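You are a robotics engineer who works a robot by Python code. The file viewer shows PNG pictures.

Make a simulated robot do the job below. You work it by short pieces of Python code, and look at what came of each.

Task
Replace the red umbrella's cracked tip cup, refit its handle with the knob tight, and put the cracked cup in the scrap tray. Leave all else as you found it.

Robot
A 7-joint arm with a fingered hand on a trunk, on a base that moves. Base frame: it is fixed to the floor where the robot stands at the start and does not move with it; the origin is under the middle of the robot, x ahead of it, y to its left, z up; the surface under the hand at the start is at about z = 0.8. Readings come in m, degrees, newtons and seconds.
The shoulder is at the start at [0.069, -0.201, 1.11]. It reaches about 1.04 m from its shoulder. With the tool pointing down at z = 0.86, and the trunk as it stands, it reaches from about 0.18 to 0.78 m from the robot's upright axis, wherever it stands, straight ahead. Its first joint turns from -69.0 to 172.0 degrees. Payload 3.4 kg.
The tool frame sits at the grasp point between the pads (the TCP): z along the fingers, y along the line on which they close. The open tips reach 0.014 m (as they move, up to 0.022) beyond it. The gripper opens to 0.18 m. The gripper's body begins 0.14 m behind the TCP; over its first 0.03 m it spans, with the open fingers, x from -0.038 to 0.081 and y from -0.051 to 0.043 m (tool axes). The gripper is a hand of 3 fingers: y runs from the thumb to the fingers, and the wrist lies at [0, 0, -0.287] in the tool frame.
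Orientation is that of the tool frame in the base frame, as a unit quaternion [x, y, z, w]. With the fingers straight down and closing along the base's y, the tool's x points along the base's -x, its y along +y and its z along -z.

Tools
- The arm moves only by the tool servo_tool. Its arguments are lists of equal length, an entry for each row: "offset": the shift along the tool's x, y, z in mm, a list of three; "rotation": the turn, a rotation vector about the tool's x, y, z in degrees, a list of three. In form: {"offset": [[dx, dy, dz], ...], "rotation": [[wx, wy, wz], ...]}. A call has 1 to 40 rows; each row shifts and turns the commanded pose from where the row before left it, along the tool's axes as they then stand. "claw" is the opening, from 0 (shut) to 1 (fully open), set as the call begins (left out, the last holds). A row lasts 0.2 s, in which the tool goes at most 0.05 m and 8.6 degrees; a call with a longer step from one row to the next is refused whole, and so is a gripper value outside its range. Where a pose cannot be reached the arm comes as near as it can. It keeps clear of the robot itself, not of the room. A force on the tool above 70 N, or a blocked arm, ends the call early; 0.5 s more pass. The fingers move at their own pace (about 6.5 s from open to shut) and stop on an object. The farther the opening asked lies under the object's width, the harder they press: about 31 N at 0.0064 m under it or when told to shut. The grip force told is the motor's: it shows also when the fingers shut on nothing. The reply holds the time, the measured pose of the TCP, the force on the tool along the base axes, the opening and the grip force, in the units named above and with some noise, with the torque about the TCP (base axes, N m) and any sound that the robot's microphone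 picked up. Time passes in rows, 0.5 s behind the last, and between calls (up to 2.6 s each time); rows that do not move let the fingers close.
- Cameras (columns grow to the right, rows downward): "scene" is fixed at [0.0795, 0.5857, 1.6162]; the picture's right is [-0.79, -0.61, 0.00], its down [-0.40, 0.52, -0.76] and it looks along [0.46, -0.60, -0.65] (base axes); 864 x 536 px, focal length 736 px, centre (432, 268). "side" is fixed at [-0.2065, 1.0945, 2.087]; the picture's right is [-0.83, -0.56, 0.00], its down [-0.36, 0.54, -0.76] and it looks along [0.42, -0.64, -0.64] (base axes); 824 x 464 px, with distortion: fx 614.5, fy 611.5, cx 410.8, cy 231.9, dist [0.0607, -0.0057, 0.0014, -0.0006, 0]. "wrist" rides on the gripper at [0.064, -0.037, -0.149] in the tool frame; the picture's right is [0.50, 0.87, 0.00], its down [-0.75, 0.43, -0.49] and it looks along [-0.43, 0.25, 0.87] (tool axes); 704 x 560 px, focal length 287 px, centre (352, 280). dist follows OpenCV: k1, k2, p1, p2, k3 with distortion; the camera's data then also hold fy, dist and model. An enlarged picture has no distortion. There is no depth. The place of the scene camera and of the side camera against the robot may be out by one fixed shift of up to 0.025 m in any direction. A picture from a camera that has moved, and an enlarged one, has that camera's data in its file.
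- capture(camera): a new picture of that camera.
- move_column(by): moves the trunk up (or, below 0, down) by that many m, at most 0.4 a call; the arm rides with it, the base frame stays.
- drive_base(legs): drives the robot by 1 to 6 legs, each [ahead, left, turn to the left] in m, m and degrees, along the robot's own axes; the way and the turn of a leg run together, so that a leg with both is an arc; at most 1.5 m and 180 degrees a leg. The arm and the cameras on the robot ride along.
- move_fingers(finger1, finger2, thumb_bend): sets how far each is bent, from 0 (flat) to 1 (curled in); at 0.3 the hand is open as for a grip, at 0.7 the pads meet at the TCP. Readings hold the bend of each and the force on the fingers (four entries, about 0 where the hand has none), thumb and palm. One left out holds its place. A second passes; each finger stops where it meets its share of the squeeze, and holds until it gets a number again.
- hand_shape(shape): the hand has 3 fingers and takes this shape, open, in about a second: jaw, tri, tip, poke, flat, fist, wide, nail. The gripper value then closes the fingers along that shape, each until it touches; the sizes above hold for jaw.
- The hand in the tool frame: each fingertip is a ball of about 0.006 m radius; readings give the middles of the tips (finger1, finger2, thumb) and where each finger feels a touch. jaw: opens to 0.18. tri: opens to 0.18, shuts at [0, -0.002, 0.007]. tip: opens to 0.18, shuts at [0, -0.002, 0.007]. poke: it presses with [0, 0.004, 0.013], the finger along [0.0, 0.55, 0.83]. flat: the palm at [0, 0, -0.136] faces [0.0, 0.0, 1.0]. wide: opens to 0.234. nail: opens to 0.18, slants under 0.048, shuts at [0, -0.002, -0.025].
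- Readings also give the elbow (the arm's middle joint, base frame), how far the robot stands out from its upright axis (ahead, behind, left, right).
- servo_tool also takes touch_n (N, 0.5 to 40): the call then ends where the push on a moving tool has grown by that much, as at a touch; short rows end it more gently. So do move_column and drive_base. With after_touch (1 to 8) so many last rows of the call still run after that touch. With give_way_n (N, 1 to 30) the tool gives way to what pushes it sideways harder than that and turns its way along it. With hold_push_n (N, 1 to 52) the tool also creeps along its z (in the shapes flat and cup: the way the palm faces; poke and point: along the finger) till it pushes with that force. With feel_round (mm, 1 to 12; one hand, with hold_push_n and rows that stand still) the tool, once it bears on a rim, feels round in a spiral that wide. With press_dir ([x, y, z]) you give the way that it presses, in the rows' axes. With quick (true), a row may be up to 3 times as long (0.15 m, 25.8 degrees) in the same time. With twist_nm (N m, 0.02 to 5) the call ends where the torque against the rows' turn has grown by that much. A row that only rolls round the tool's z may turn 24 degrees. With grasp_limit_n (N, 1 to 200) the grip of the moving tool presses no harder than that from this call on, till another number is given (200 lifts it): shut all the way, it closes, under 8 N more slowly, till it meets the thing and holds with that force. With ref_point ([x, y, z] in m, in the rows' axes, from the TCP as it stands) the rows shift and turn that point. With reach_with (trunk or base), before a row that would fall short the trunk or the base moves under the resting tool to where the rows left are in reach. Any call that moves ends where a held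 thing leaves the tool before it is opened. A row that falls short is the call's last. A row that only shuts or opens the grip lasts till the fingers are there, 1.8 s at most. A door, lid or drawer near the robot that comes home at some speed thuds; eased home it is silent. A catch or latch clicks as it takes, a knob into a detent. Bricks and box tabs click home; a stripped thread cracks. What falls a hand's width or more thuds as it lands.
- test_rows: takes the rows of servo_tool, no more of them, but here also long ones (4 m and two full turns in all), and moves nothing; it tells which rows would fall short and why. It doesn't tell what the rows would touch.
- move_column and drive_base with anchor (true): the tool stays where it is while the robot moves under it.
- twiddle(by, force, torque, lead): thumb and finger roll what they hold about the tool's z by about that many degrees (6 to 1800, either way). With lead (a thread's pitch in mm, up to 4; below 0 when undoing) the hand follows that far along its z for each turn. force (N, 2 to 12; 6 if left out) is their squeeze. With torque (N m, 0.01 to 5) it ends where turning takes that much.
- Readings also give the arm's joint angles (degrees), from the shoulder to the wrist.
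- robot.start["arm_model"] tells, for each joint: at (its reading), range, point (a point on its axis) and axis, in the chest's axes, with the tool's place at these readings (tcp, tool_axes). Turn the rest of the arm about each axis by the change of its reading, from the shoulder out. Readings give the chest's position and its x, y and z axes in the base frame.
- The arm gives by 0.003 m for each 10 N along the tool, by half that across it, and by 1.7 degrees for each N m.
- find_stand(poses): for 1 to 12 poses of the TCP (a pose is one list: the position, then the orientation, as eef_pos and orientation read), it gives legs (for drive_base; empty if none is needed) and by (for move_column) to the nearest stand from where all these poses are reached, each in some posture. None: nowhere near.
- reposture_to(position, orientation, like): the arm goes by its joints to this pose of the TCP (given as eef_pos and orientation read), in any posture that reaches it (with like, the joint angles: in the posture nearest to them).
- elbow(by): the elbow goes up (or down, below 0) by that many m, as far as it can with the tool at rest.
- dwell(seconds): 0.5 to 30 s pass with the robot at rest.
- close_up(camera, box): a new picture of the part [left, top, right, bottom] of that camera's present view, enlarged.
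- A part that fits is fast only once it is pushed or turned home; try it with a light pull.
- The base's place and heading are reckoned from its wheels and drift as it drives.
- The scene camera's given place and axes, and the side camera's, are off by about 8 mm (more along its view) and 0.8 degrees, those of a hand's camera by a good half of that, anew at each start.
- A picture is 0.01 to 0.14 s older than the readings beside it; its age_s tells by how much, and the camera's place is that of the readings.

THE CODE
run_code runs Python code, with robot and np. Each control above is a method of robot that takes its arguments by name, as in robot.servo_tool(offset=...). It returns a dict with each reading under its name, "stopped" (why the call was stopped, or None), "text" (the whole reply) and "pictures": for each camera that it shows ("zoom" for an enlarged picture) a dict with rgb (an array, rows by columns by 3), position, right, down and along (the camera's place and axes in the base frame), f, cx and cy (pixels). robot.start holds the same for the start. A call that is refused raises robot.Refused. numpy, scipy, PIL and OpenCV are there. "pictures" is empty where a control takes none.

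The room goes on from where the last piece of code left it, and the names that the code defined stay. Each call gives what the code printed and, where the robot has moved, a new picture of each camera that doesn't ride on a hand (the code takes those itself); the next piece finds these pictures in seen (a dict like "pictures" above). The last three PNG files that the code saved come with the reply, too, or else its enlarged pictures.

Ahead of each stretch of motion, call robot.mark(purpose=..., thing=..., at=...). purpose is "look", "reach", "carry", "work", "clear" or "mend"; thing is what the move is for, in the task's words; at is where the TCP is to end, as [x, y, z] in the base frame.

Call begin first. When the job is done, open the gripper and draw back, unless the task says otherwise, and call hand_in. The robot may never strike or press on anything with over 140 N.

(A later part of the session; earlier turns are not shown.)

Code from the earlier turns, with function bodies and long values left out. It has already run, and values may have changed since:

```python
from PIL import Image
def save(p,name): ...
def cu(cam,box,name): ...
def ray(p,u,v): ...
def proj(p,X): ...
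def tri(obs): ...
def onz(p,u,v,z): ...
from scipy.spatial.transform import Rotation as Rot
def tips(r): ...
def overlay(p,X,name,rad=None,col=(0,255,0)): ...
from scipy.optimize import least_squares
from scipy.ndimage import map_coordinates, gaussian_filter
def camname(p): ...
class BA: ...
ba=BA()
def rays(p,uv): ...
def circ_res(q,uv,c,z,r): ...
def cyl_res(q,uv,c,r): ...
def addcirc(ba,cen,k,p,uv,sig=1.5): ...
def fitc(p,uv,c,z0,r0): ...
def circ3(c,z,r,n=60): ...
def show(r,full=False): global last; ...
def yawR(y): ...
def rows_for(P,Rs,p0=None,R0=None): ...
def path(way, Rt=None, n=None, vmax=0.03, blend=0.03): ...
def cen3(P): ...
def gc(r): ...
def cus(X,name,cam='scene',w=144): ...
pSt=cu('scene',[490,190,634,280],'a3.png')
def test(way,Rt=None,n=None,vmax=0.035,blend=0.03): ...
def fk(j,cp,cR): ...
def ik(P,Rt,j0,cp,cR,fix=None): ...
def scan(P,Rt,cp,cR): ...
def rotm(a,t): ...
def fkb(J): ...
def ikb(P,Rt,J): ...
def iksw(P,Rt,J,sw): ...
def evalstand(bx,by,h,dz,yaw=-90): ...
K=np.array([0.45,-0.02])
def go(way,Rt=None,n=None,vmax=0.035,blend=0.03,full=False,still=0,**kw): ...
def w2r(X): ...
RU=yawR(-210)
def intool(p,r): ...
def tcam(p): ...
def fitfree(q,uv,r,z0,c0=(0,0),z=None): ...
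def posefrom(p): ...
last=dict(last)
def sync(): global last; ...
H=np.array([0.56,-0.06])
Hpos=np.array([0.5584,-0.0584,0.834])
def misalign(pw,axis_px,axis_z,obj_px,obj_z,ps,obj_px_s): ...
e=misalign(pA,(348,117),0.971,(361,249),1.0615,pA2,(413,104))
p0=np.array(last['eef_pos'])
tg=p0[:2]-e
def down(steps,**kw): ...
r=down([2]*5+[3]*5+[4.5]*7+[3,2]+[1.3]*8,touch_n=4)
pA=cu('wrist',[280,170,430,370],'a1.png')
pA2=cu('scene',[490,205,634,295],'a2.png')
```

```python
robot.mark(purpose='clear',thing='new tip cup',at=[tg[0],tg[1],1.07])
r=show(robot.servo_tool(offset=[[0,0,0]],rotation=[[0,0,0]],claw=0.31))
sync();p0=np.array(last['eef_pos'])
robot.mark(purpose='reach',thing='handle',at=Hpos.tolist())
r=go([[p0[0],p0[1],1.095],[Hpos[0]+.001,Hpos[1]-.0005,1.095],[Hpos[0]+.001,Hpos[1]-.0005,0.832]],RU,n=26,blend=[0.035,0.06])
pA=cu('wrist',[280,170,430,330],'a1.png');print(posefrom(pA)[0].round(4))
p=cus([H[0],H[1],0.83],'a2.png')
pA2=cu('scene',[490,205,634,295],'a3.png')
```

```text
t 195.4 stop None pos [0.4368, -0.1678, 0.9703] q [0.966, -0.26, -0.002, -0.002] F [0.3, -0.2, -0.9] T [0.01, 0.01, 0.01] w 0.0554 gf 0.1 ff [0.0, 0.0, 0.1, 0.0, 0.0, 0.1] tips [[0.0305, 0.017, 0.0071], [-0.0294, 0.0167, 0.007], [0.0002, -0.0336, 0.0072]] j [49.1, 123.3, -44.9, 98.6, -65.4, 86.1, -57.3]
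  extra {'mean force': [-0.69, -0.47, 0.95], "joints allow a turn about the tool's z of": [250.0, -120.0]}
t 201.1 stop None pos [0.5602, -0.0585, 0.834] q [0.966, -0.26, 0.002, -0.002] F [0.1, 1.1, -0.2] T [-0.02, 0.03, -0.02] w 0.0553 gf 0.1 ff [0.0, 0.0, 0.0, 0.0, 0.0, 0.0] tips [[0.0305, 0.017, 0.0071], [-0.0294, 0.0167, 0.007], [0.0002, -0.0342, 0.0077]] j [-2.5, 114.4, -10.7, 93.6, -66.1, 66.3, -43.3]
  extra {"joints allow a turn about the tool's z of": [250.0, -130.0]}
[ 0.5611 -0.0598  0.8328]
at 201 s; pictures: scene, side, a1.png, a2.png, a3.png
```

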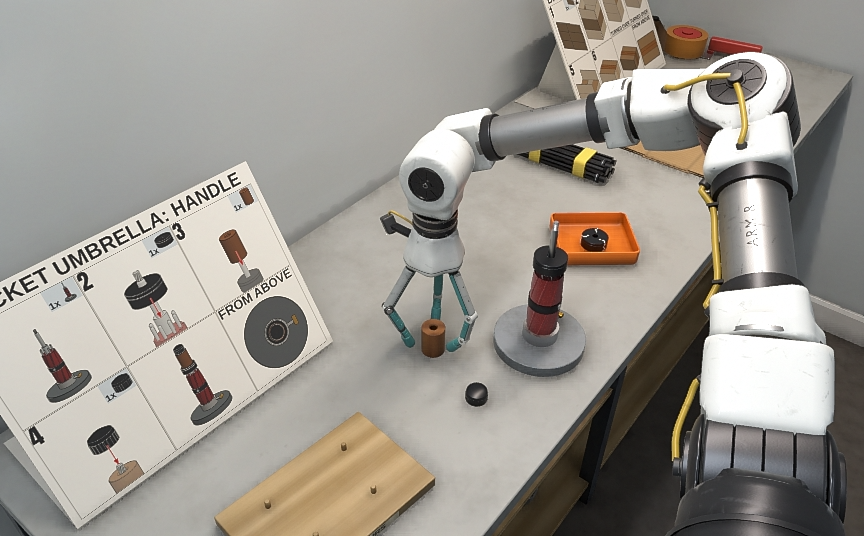

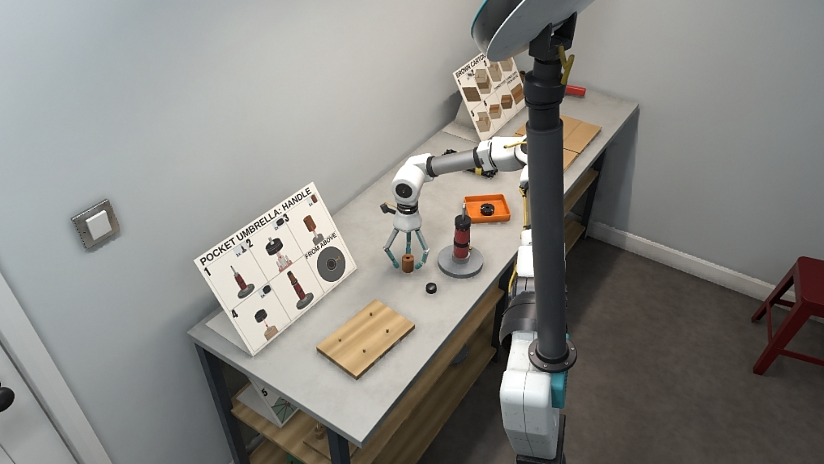

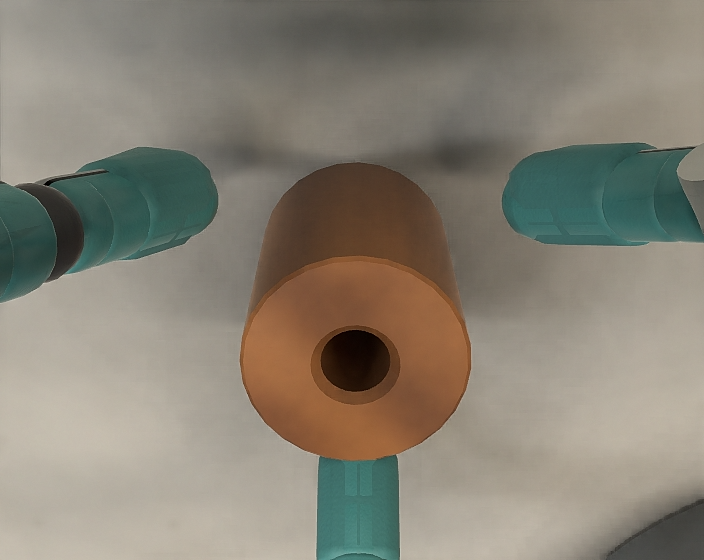

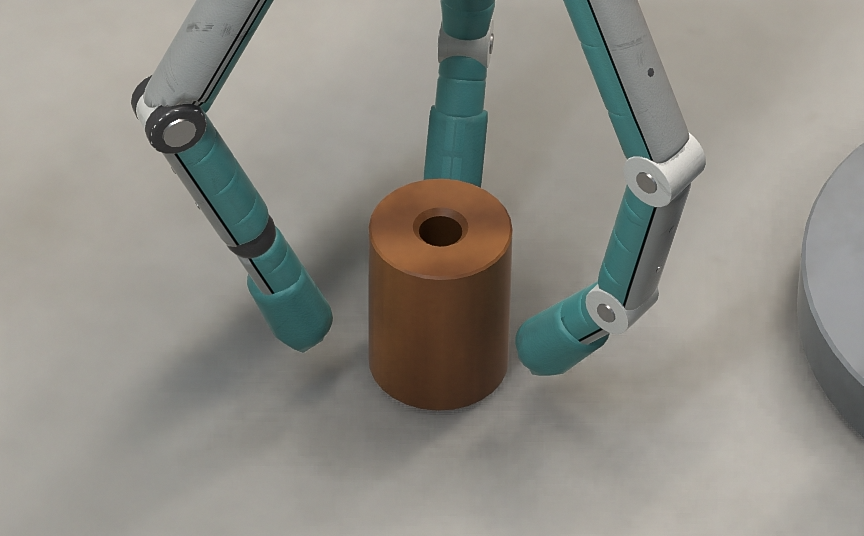

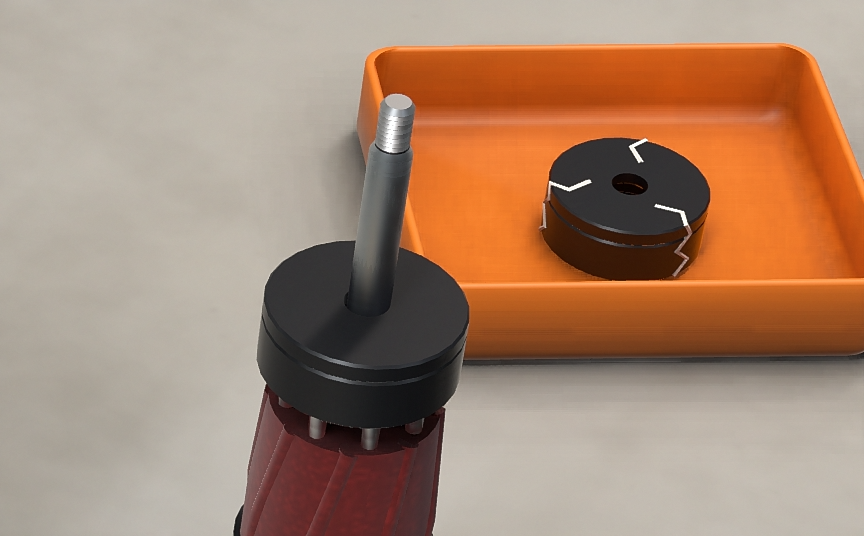

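```python
v=RU.inv().apply([-2.3,0.3,0])
robot.mark(purpose='reach',thing='handle',at=Hpos.tolist())
r=show(robot.servo_tool(offset=[v.tolist()]+[[0,0,0]]*8,rotation=[[0,0,0]]*9,claw=0,grasp_limit_n=15));gc(r)
pHg2=cu('wrist',[280,170,430,330],'a3.png');print(posefrom(pHg2)[0].round(4))
assert r['grasp_force']>8 and r['grip_width']>0.025
sync();p0=np.array(last['eef_pos'])
U2=np.array([0.4385,-0.1698])
robot.mark(purpose='carry',thing='handle',at=[U2[0],U2[1],1.008])
r=go([[p0[0],p0[1],1.11],[U2[0],U2[1],1.11],[U2[0],U2[1],1.073]],RU,n=22,blend=[0.06,0.035],still=2)
pA=cu('wrist',[280,170,430,330],'a1.png');print(posefrom(pA)[0].round(4));gc(r)
pA2=cu('scene',[490,175,634,265],'a2.png')
```

```text
t 202.9 stop None pos [0.558, -0.0581, 0.8336] q [0.966, -0.26, 0.002, -0.002] F [0.4, 0.2, -0.2] T [0.0, 0.03, -0.01] w 0.0306 gf 15.1 ff [12.4, 13.9, 0.0, 0.1, 14.1, 0.1] tips [[0.019, 0.0117, 0.007], [-0.0187, 0.0122, 0.0069], [-0.0004, -0.0172, 0.0058]] j [-1.8, 114.4, -11.2, 94.2, -66.2, 66.2, -43.0]
  extra {'mean force': [0.0, 0.21, -0.15], 'touch': [[0.0158, 0.0116, 0.0072], [-0.0157, 0.0105, 0.0073], [0.0, -0.0133, 0.0057]], "joints allow a turn about the tool's z of": [250.0, -130.0]}
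  grip centre [ 0.5563 -0.0611] r 0.0207 in tool [0.     0.0035] tip z 0.827
[ 0.5577 -0.0592  0.833 ]
t 208.0 stop None pos [0.4373, -0.1683, 1.0742] q [0.966, -0.259, 0.0, 0.002] F [-0.2, -0.9, -1.1] T [-0.02, -0.03, 0.01] w 0.0303 gf 14.9 ff [14.5, 15.1, 0.0, 0.0, 11.4, 0.0] tips [[0.019, 0.0117, 0.007], [-0.0187, 0.0122, 0.0069], [-0.0004, -0.0172, 0.0058]] j [44.0, 125.4, -30.4, 90.4, -61.6, 98.4, -59.3]
  extra {'mean force': [-0.01, 0.15, -0.09], 'touch': [[0.0166, 0.011, 0.0066], [-0.0164, 0.0106, 0.0071], [0.0, -0.0128, 0.0064]], "joints allow a turn about the tool's z of": [250.0, -110.0]}
[ 0.4396 -0.1688  1.0733]
  grip centre [ 0.4356 -0.1713] r 0.0207 in tool [0.     0.0035] tip z 1.0676
at 208 s; pictures: scene, side, a3.png, a1.png, a2.png
```

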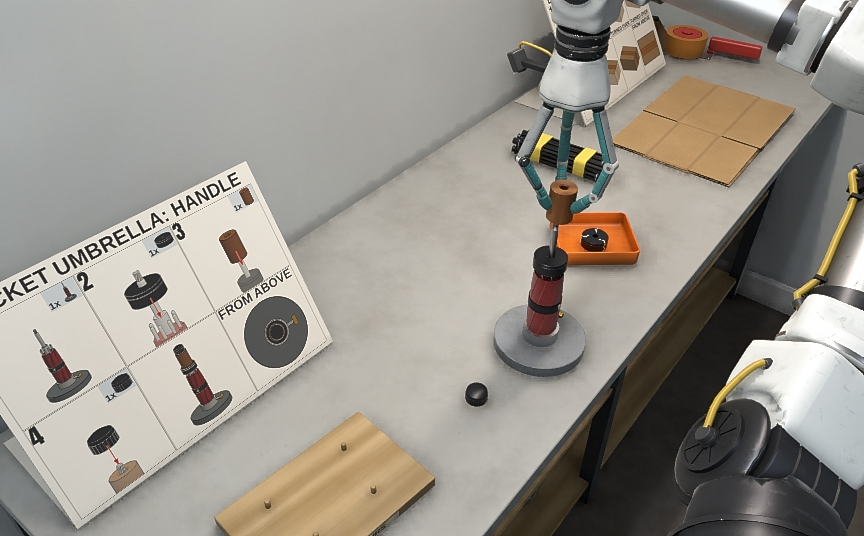

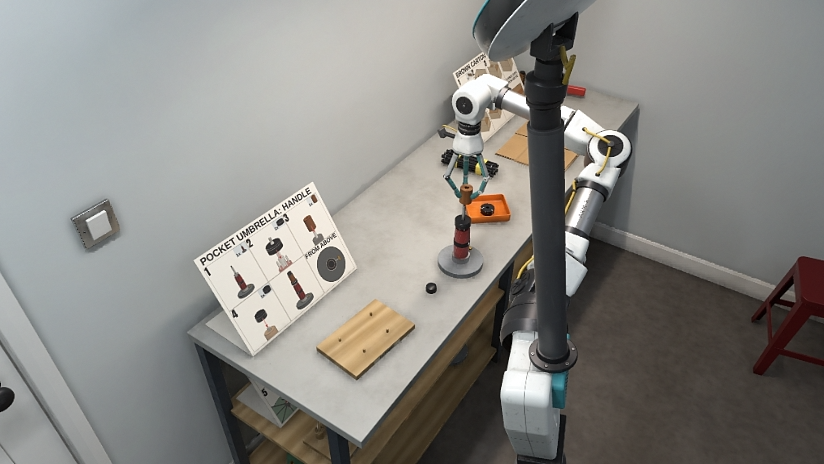

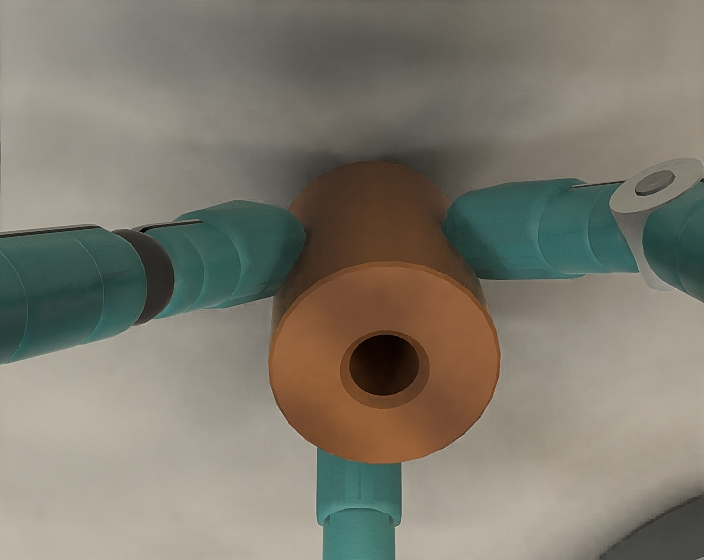

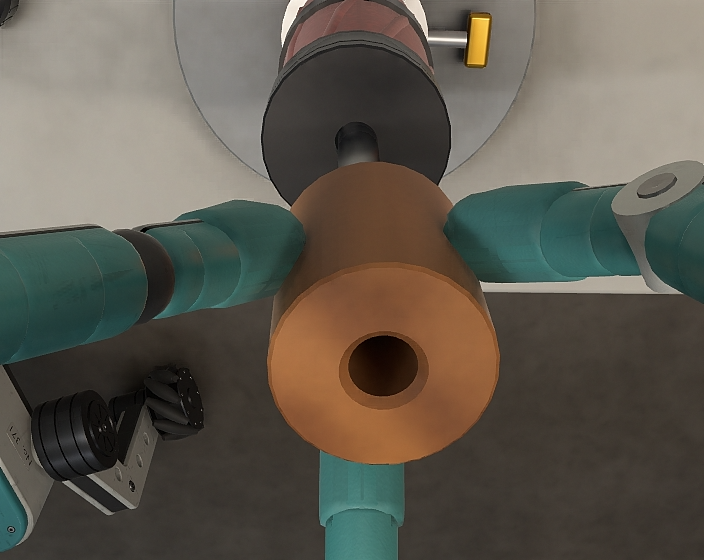

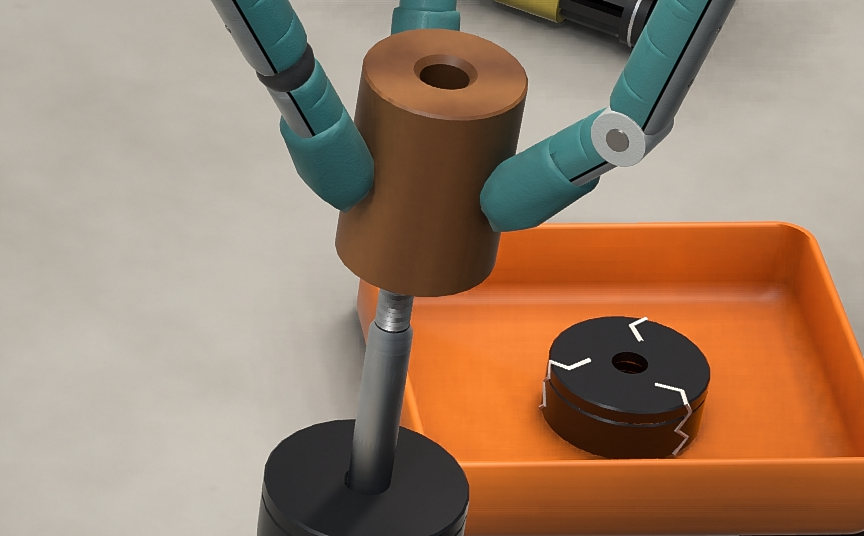

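```python
def edges(p,uv,nrm,w=5,ch=None):
    im=np.asarray(p['rgb']).astype(float);im=gaussian_filter(im,(0.8,0.8,0));t=np.arange(-w,w+.01,.25);out=[];g=[]
    for c,n in zip(uv,nrm):
        P=c[None]+t[:,None]*n[None];pr=np.stack([map_coordinates(im[...,k],[P[:,1],P[:,0]],order=1) for k in range(3)],1)
        gr=np.linalg.norm(np.gradient(gaussian_filter(pr,(2,0)),axis=0),axis=1);i=gr.argmax();out.append(P[i]);g.append(gr[i])
    return np.array(out),np.array(g)
def brown_contour(p):
    im=gaussian_filter(np.asarray(p['rgb']).astype(float),(1,1,0));R,G,B=im[...,0],im[...,1],im[...,2]
    return im,R,G,B
im=Image.fromarray(pA['rgb']).crop((270,110,480,250)).resize((1050,700),Image.BICUBIC);im.save('a1.png')
im=Image.fromarray(pA2['rgb']).crop((310,190,520,330)).resize((1050,700),Image.BICUBIC);im.save('a2.png')
def circ_edges(p,q,c,z,r,ang,w=5):
    a=np.radians(ang);f=lambda rr:proj(q,np.stack([c[0]+rr*np.cos(a),c[1]+rr*np.sin(a),z+0*a],1))
    uv=f(r);n=f(r*1.01)-uv;n/=np.linalg.norm(n,axis=1)[:,None];return edges(p,uv,n,w)[0]
def fit_auto(p,q,c,z,r,ang,free_r=False):
    c=np.array(c[:2],float)
    for w in (7,4,3):
        uv=circ_edges(p,q,c,z,r,ang,w)
        s=least_squares(lambda x:circ_res(q,uv,x[:2],z,x[2] if free_r else r),[*c,r] if free_r else c,x_scale=.001,loss='cauchy',f_scale=0.7);c=s.x[:2];r=s.x[2] if free_r else r
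    return c,r,np.median(np.abs(s.fun))
qw=ba.cam(pA);qs=ba.cam(pA2)
Aw=onz(qw,357,143,0.9742);As=onz(ba.cam(pSt),397.5,191,1.0328)
cw=fit_auto(pA,qw,Aw,0.9742,0.0238,np.r_[60:125:4,235:300:4]);cs_=fit_auto(pA2,qs,As,0.9742,0.0238,np.r_[205:270:4,320:385:4])
print('cup',cw,cs_,Aw,As)
for zt in (1.087,1.088,1.089):
    tw=onz(qw,384,370.5,zt);ts=onz(qs,446,72,zt)
    bw=fit_auto(pA,qw,tw,zt-0.0475,0.0179,np.r_[-50:51:4]);bs=fit_auto(pA2,qs,ts,zt-0.0475,0.0179,np.r_[35:196:5])
    print(zt,'top w',((tw-Aw)[:2]*1e3).round(1),'s',((ts-As)[:2]*1e3).round(1),'bottom w',((bw[0]-Aw[:2])*1e3).round(1),'s',((bs[0]-As[:2])*1e3).round(1),bw[2],bs[2])
```

```text
cup (array([ 0.43869299, -0.17009471]), 0.0238, np.float64(0.9173858006940214)) (array([ 0.43823238, -0.17096515]), 0.0238, np.float64(0.2330628519067854)) [ 0.43878458 -0.17045372  0.9742    ] [ 0.43810619 -0.17123     1.0328    ]
1.087 top w [-3.7 -3.6] s [-1.5 -5.6] bottom w [-2.6 -2.6] s [-1.2 -4.4] 0.24380380284017716 0.22148962529257132
1.088 top w [-3.2 -3.6] s [-2.1 -4.2] bottom w [-2.3 -2.5] s [-1.8 -3.1] 0.2550414939030068 0.2140562951834202
1.089 top w [-2.6 -3.5] s [-2.8 -2.8] bottom w [-2.  -2.5] s [-2.3 -1.9] 0.2346831670330367 0.23178365509155544
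at 208 s; pictures: a1.png, a2.png
```

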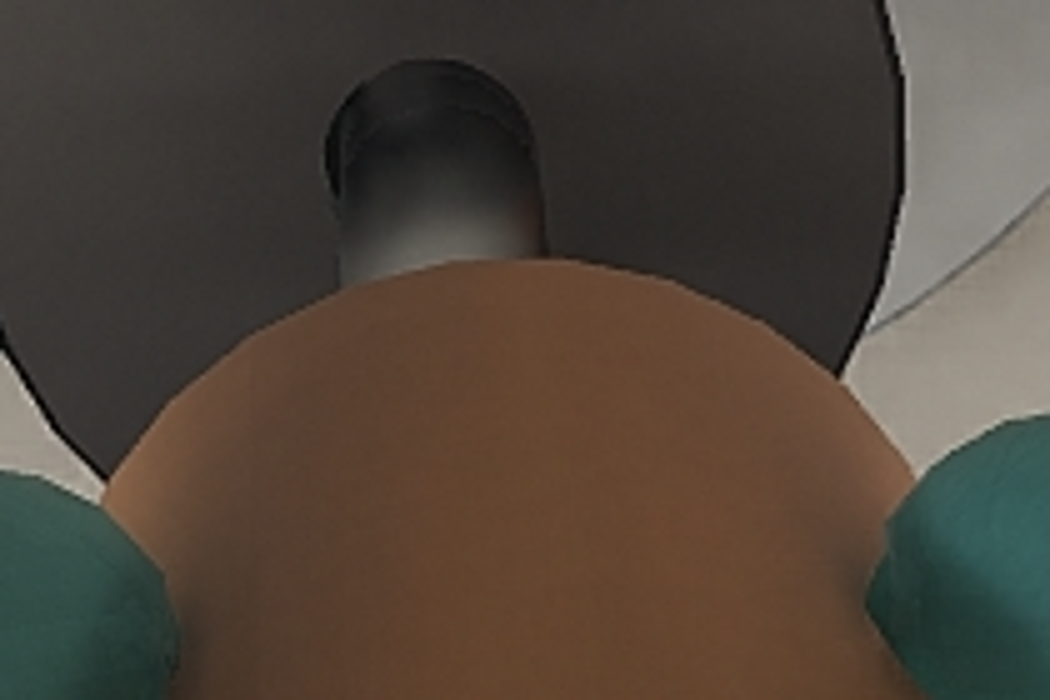

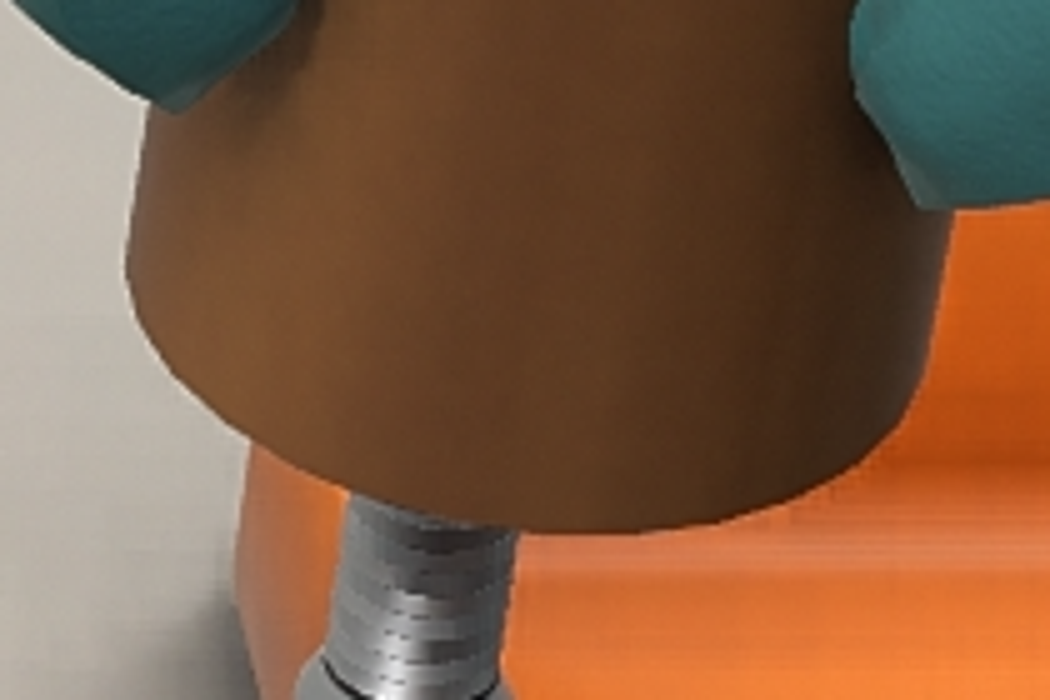

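```python
sync();p0=np.array(last['eef_pos']);R0=Rot.from_quat(last['orientation'])
dR=np.array([-0.021,0.0126,0]);sh=np.array([0.0025,0.0031,0])
steps=[0.7,1,1,1.3,2,2]+[2.5]*4+[3]*5+[4.5]*5+[3,2]+[1.3]*10
P=[];Rs=[];z=0
for i,s in enumerate(steps):
    z+=s/1000;f=min(1,(i+1)/3);P.append(p0+sh*f-[0,0,z]);Rs.append(Rot.from_rotvec(dR*f)*R0)
off,rot=rows_for(P,Rs);print(z)
robot.mark(purpose='work',thing='handle',at=[P[-1][0],P[-1][1],1.007])
r=show(robot.servo_tool(offset=off,rotation=rot,touch_n=4))
pA=cu('wrist',[280,170,430,330],'a1.png');print(posefrom(pA)[0].round(4));gc(r)
pA2=cu('scene',[490,190,634,280],'a2.png')
```

```text
0.07349999999999995
t 214.5 stop stopped in row 30: the force on the tool changed by as much as was asked; the commanded pose now lies on the row's line, as far along as the tool got pos [0.441, -0.1659, 1.0083] q [0.966, -0.26, -0.004, 0.012] F [-0.6, 1.2, 1.7] T [0.02, 0.02, 0.01] w 0.0291 gf 15.6 ff [14.9, 16.2, 0.0, 0.1, 10.6, 0.0] tips [[0.019, 0.0117, 0.007], [-0.0188, 0.012, 0.0057], [0.0003, -0.0172, 0.0076]] j [46.4, 123.1, -37.7, 96.0, -65.4, 91.8, -56.5]
  extra {'touch': [[0.0147, 0.0115, 0.0065], [-0.0161, 0.0113, 0.006], [-0.0001, -0.0131, 0.0067]], "joints allow a turn about the tool's z of": [250.0, -120.0], 'stopped in row 30': "the force on the tool changed by as much as was asked; the commanded pose now lies on the row's line, as far along as the tool got"}
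[ 0.4422 -0.167   1.0075]
  grip centre [ 0.4392 -0.1691] r 0.0207 in tool [0.     0.0035] tip z 1.0016
at 215 s; pictures: scene, side, a1.png, a2.png
```

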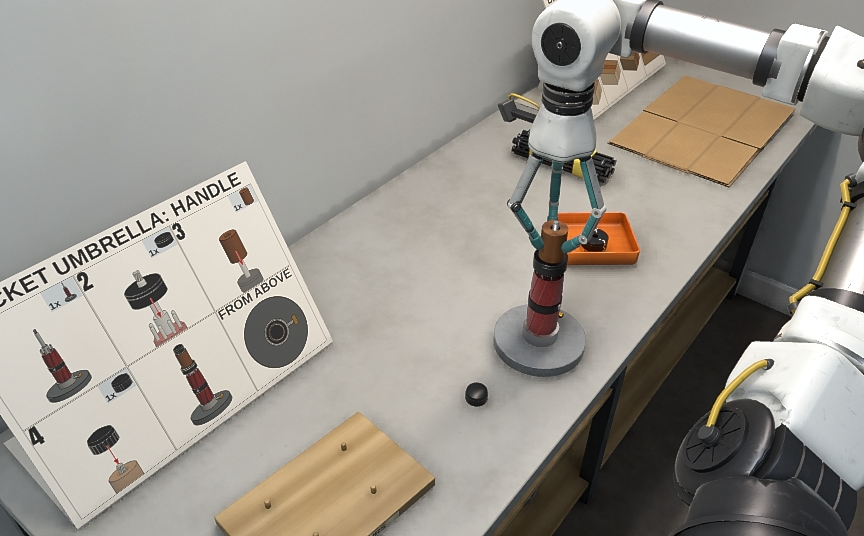

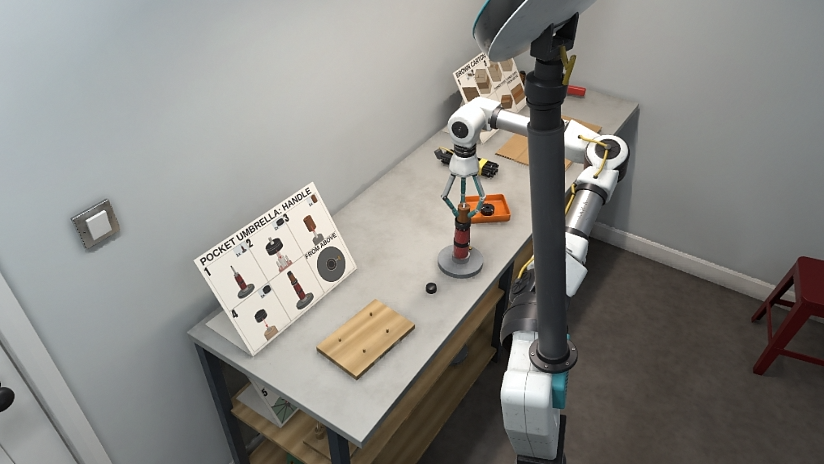

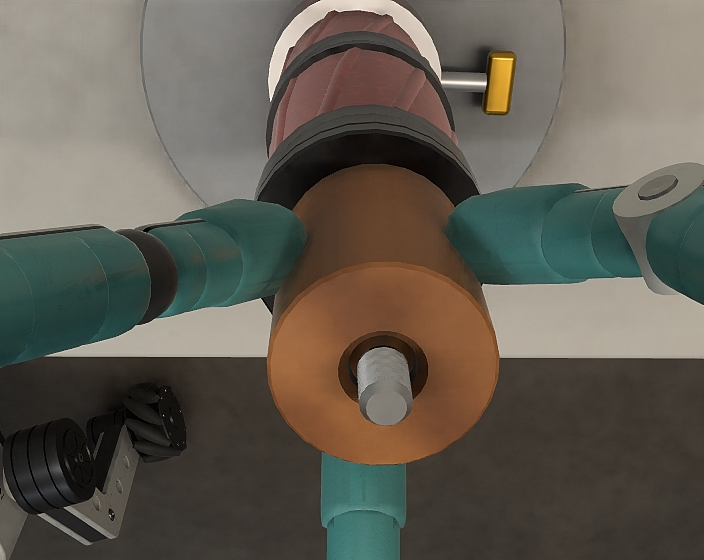

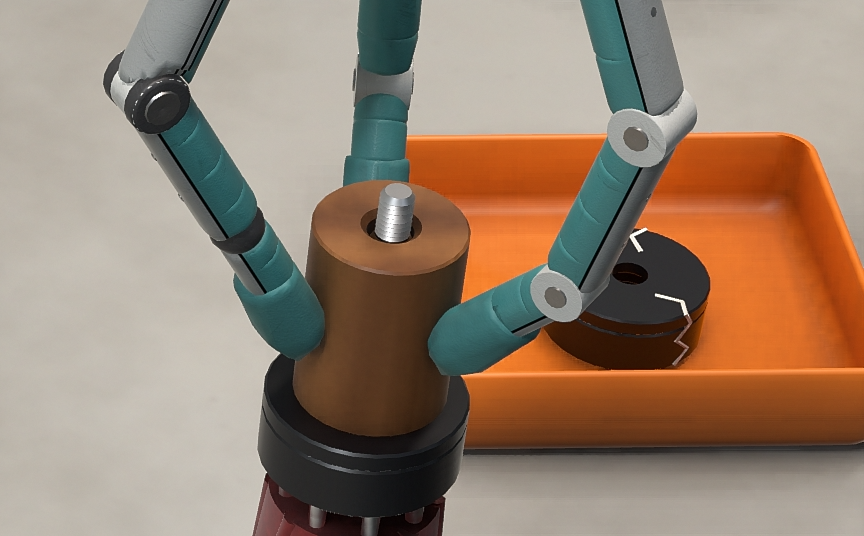

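```python
robot.mark(purpose='clear',thing='handle',at=[U2[0],U2[1],1.07])
r=show(robot.servo_tool(offset=[[0,0,0]],rotation=[[0,0,0]],claw=0.265))
sync();p0=np.array(last['eef_pos'])
Kt=np.array([0.4508,-0.0205,0.8158])
robot.mark(purpose='reach',thing='knob',at=Kt.tolist())
r=go([[p0[0]-.002,p0[1]-.003,1.095],[Kt[0],Kt[1],1.095],[Kt[0],Kt[1],0.84]],RU,n=22,blend=[0.035,0.06])
pA=cu('wrist',[280,170,430,310],'a1.png');print(posefrom(pA)[0].round(4))
p=cus([K[0],K[1],0.82],'a2.png')
pA2=cu('scene',[490,190,634,280],'a3.png')
```

```text
t 216.1 stop None pos [0.4403, -0.1666, 1.0074] q [0.966, -0.26, -0.004, 0.012] F [0.4, -0.2, 0.0] T [-0.03, 0.0, 0.03] w 0.048 gf 0.1 ff [0.0, 0.1, 0.0, 0.0, 0.0, 0.0] tips [[0.0266, 0.0151, 0.0069], [-0.0266, 0.014, 0.0069], [-0.0006, -0.0297, 0.0073]] j [46.5, 123.1, -37.9, 96.1, -65.4, 91.8, -56.6]
  extra {'mean force': [-0.12, 0.09, 0.78], "joints allow a turn about the tool's z of": [250.0, -120.0]}
t 220.9 stop None pos [0.45, -0.0199, 0.8398] q [0.966, -0.26, 0.001, 0.001] F [0.4, -0.2, -0.5] T [0.02, 0.03, 0.02] w 0.0479 gf 0.0 ff [0.0, 0.0, 0.1, 0.0, 0.0, 0.0] tips [[0.0266, 0.0151, 0.0069], [-0.0266, 0.0151, 0.0075], [-0.0006, -0.0297, 0.0073]] j [26.0, 113.9, -31.5, 115.5, -74.4, 69.0, -29.6]
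  extra {"joints allow a turn about the tool's z of": [230.0, -140.0]}
[ 0.4516 -0.0201  0.8402]
at 221 s; pictures: scene, side, a1.png, a2.png, a3.png
```

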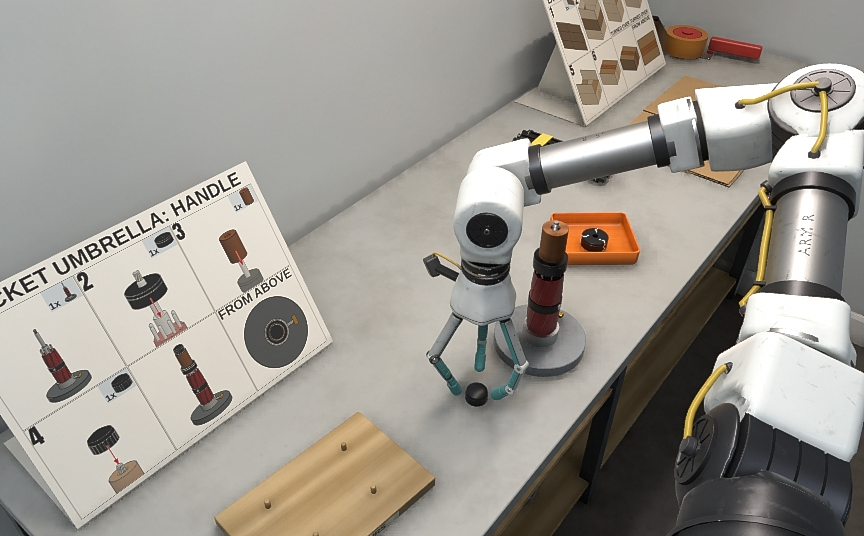

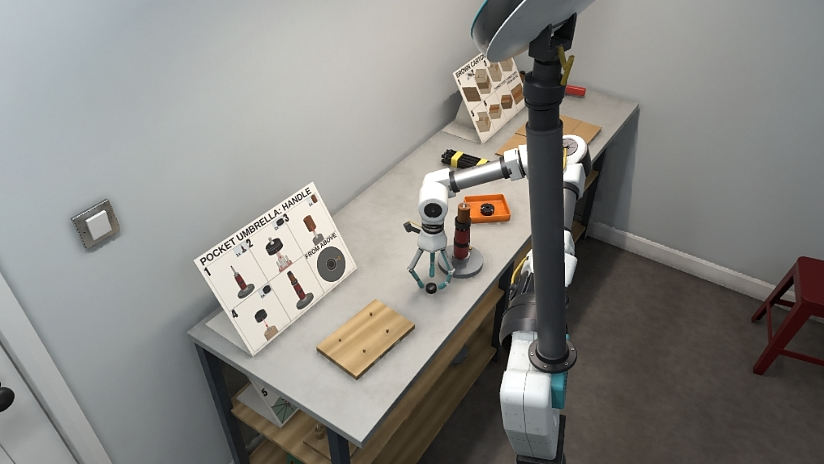

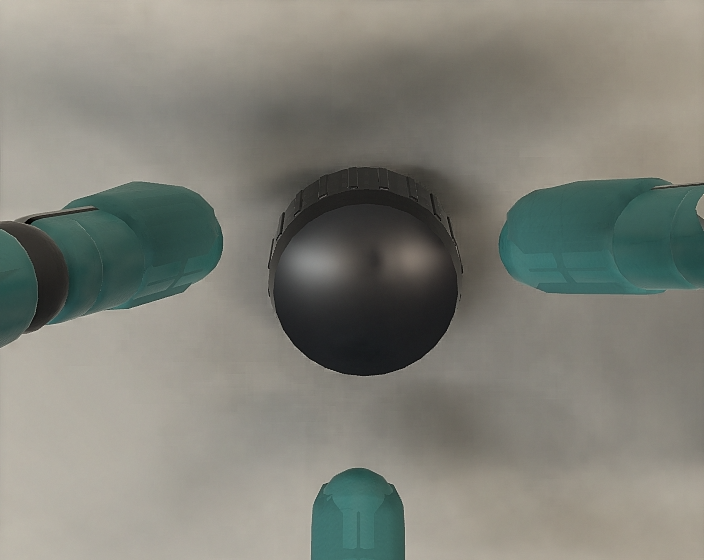

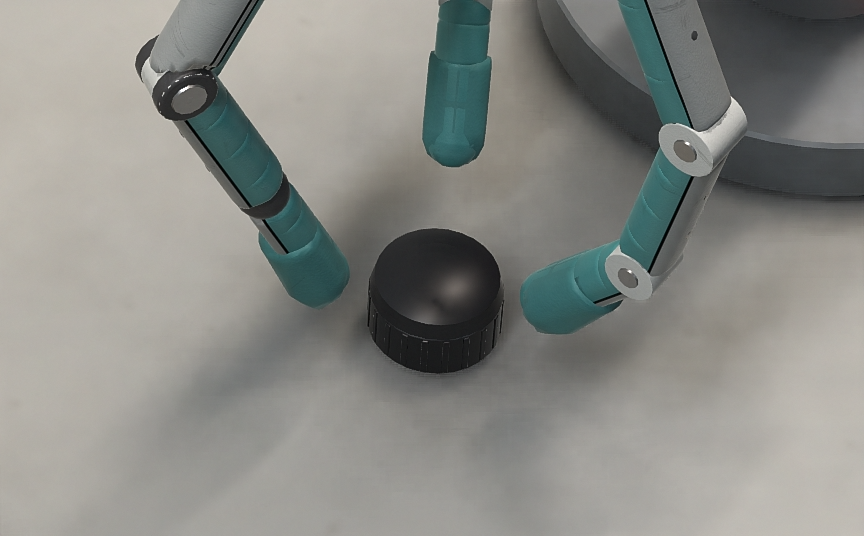

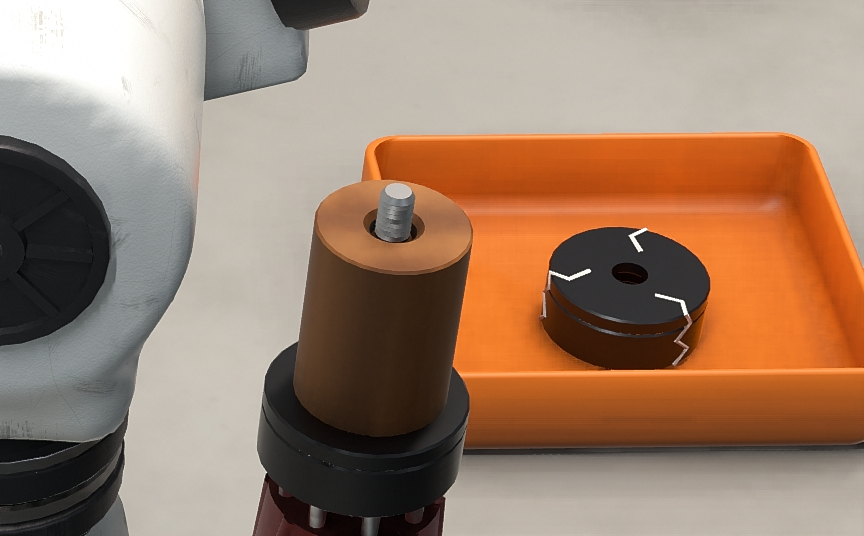

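```python
a=fitfree(tcam(pA),[(275,290),(457,292),(366,204),(366,376)],0.0152,0.023,z=0.0228);b=fitfree(tcam(pA),[(256,365),(462,367),(360,271),(360,457)],0.0152,0,z=-0.0018);print(a,b)
dv=RU.apply(np.r_[a[0][:2]-b[0][:2]+[-0.0004,0],0]);print(dv)
assert np.linalg.norm(dv)<0.004
sync();p0=np.array(last['eef_pos']);tk=p0+dv
robot.mark(purpose='reach',thing='knob',at=[tk[0],tk[1],0.8158])
r=go([[tk[0],tk[1],0.828],[tk[0],tk[1],0.8163]],RU,n=6,claw=0.215)
p=cu('wrist',[280,170,430,310],'a3.png');print(posefrom(p)[0].round(4))
r=show(robot.servo_tool(offset=[[0,0,0]]*5,rotation=[[0,0,0]]*5,claw=0,grasp_limit_n=7.5));gc(r)
pKg=cu('wrist',[280,170,430,310],'a1.png');print(posefrom(pKg)[0].round(4))
p=cus([K[0],K[1],0.82],'a2.png')
```

```text
(array([0.001 , 0.0023, 0.0149]), array([-0.5, -0.5,  0.5,  0.6])) (array([-0.001 ,  0.0021,  0.015 ]), array([-0., -0.,  0.,  0.]))
[ 0.00128564 -0.00097321  0.        ]
t 222.7 stop None pos [0.4536, -0.0208, 0.8164] q [0.966, -0.257, 0.0, 0.0] F [0.3, -0.1, 0.0] T [0.01, -0.03, -0.02] w 0.0388 gf 0.1 ff [0.1, 0.0, 0.0, 0.0, 0.1, 0.1] tips [[0.0226, 0.0136, 0.0067], [-0.022, 0.0127, 0.0066], [0.0009, -0.025, 0.0061]] j [24.9, 112.1, -33.0, 115.1, -76.6, 66.8, -29.6]
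  extra {"joints allow a turn about the tool's z of": [240.0, -140.0]}
[ 0.4526 -0.0222  0.8168]
t 224.4 stop None pos [0.4536, -0.0209, 0.8164] q [0.966, -0.257, 0.0, 0.0] F [-1.0, 0.6, -0.2] T [0.01, -0.03, -0.03] w 0.0288 gf 7.3 ff [6.4, 6.6, 0.0, 0.1, 6.3, 0.0] tips [[0.0161, 0.0098, 0.0073], [-0.0166, 0.0097, 0.0066], [-0.0004, -0.0188, 0.0061]] j [24.9, 112.1, -33.0, 115.0, -76.6, 66.8, -29.5]
  extra {'mean force': [-0.06, 0.01, 0.0], 'touch': [[0.0126, 0.0091, 0.0063], [-0.0127, 0.0079, 0.0059], [0.0008, -0.0147, 0.0059]], "joints allow a turn about the tool's z of": [240.0, -140.0]}
  grip centre [ 0.4533 -0.0209] r 0.019 in tool [-0.0002  0.0002] tip z 0.8097
[ 0.4526 -0.0223  0.8168]
at 224 s; pictures: scene, side, a3.png, a1.png, a2.png
```

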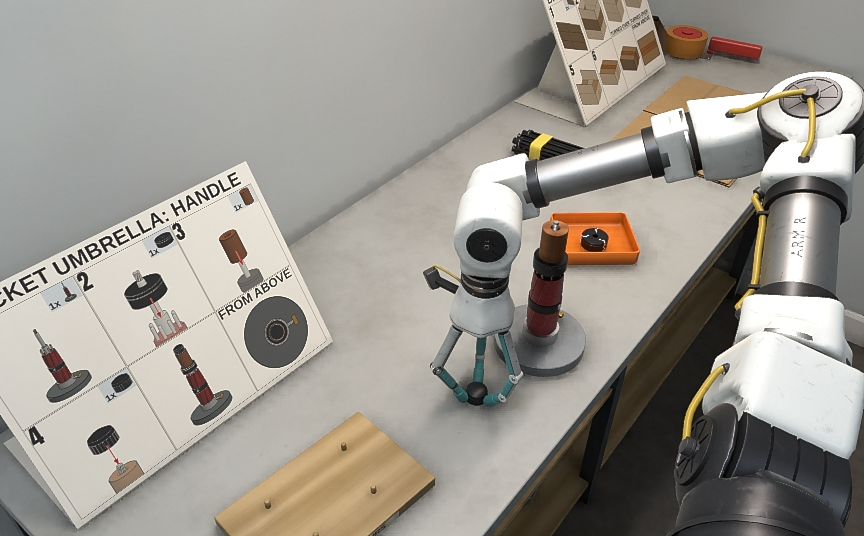

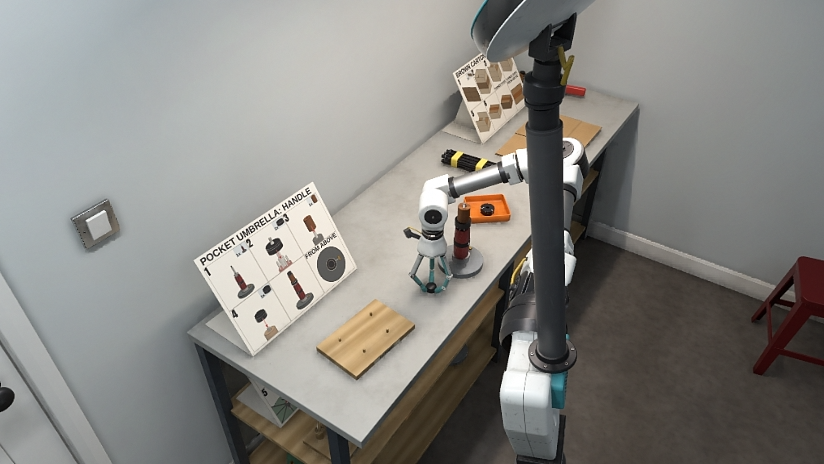

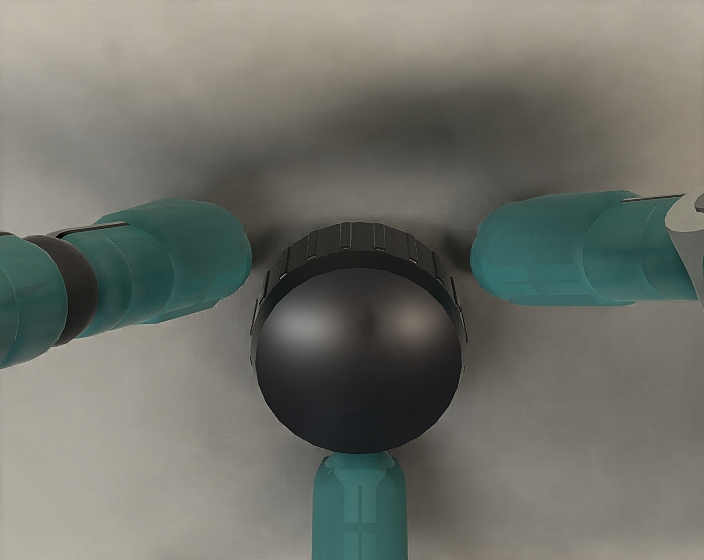

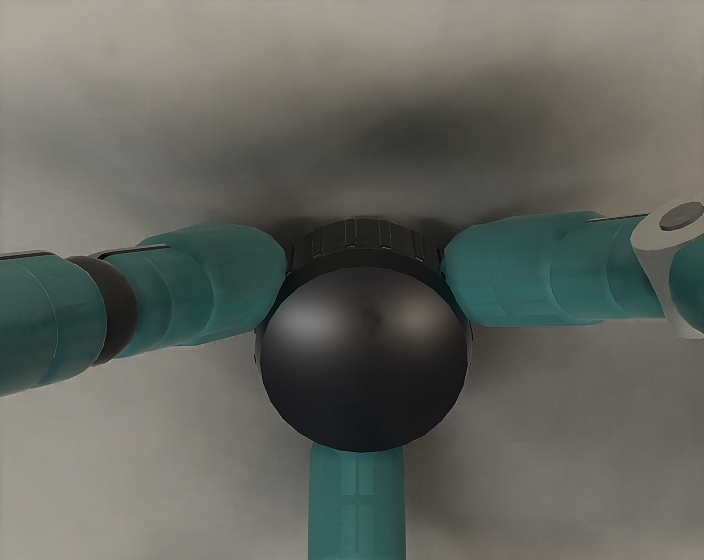

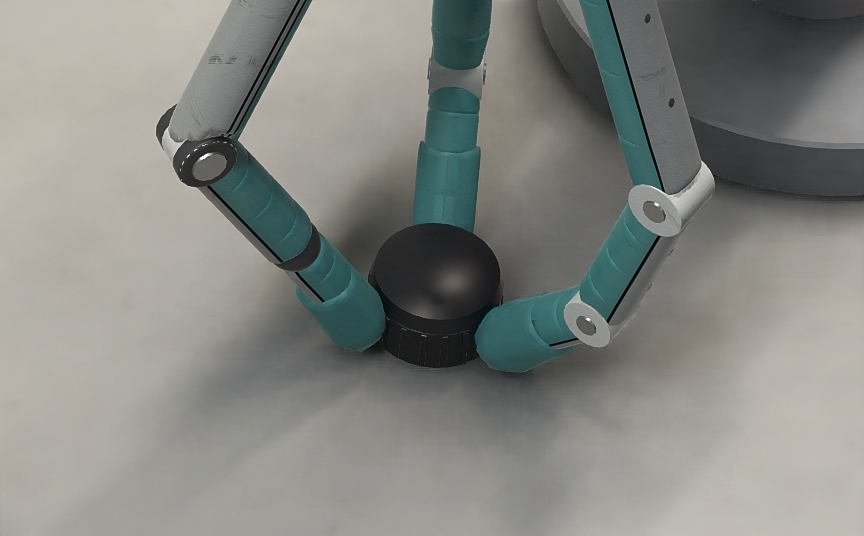

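```python
sync();p0=np.array(last['eef_pos'])
U2=np.array([0.439,-0.1697])
robot.mark(purpose='carry',thing='knob',at=[U2[0],U2[1],1.046])
r=go([[p0[0],p0[1],1.092],[U2[0],U2[1],1.092],[U2[0],U2[1],1.055]],RU,n=22,blend=[0.06,0.035],still=2,claw=0,grasp_limit_n=10)
pA=cu('wrist',[280,170,430,310],'a1.png');print(posefrom(pA)[0].round(4));gc(r)
pA2=cu('scene',[490,190,634,280],'a2.png')
pA3=cu('side',[400,170,537,247],'a3.png')
```

```text
t 229.3 stop None pos [0.4391, -0.1686, 1.0556] q [0.966, -0.258, 0.0, 0.003] F [0.9, -0.4, 0.5] T [-0.02, 0.0, 0.0] w 0.0289 gf 10.1 ff [9.7, 10.0, 0.1, 0.0, 7.5, 0.0] tips [[0.0168, 0.0107, 0.0071], [-0.0166, 0.0097, 0.0066], [-0.0004, -0.0176, 0.0063]] j [45.8, 124.2, -32.5, 91.9, -63.2, 97.3, -58.7]
  extra {'mean force': [0.12, 0.0, 0.08], 'touch': [[0.0134, 0.0096, 0.007], [-0.0126, 0.0087, 0.0071], [0.0002, -0.0147, 0.0058]], "joints allow a turn about the tool's z of": [250.0, -110.0]}
[ 0.4388 -0.17    1.0554]
  grip centre [ 0.4388 -0.17  ] r 0.0189 in tool [0.0004 0.0013] tip z 1.0489
at 229 s; pictures: scene, side, a1.png, a2.png, a3.png
```

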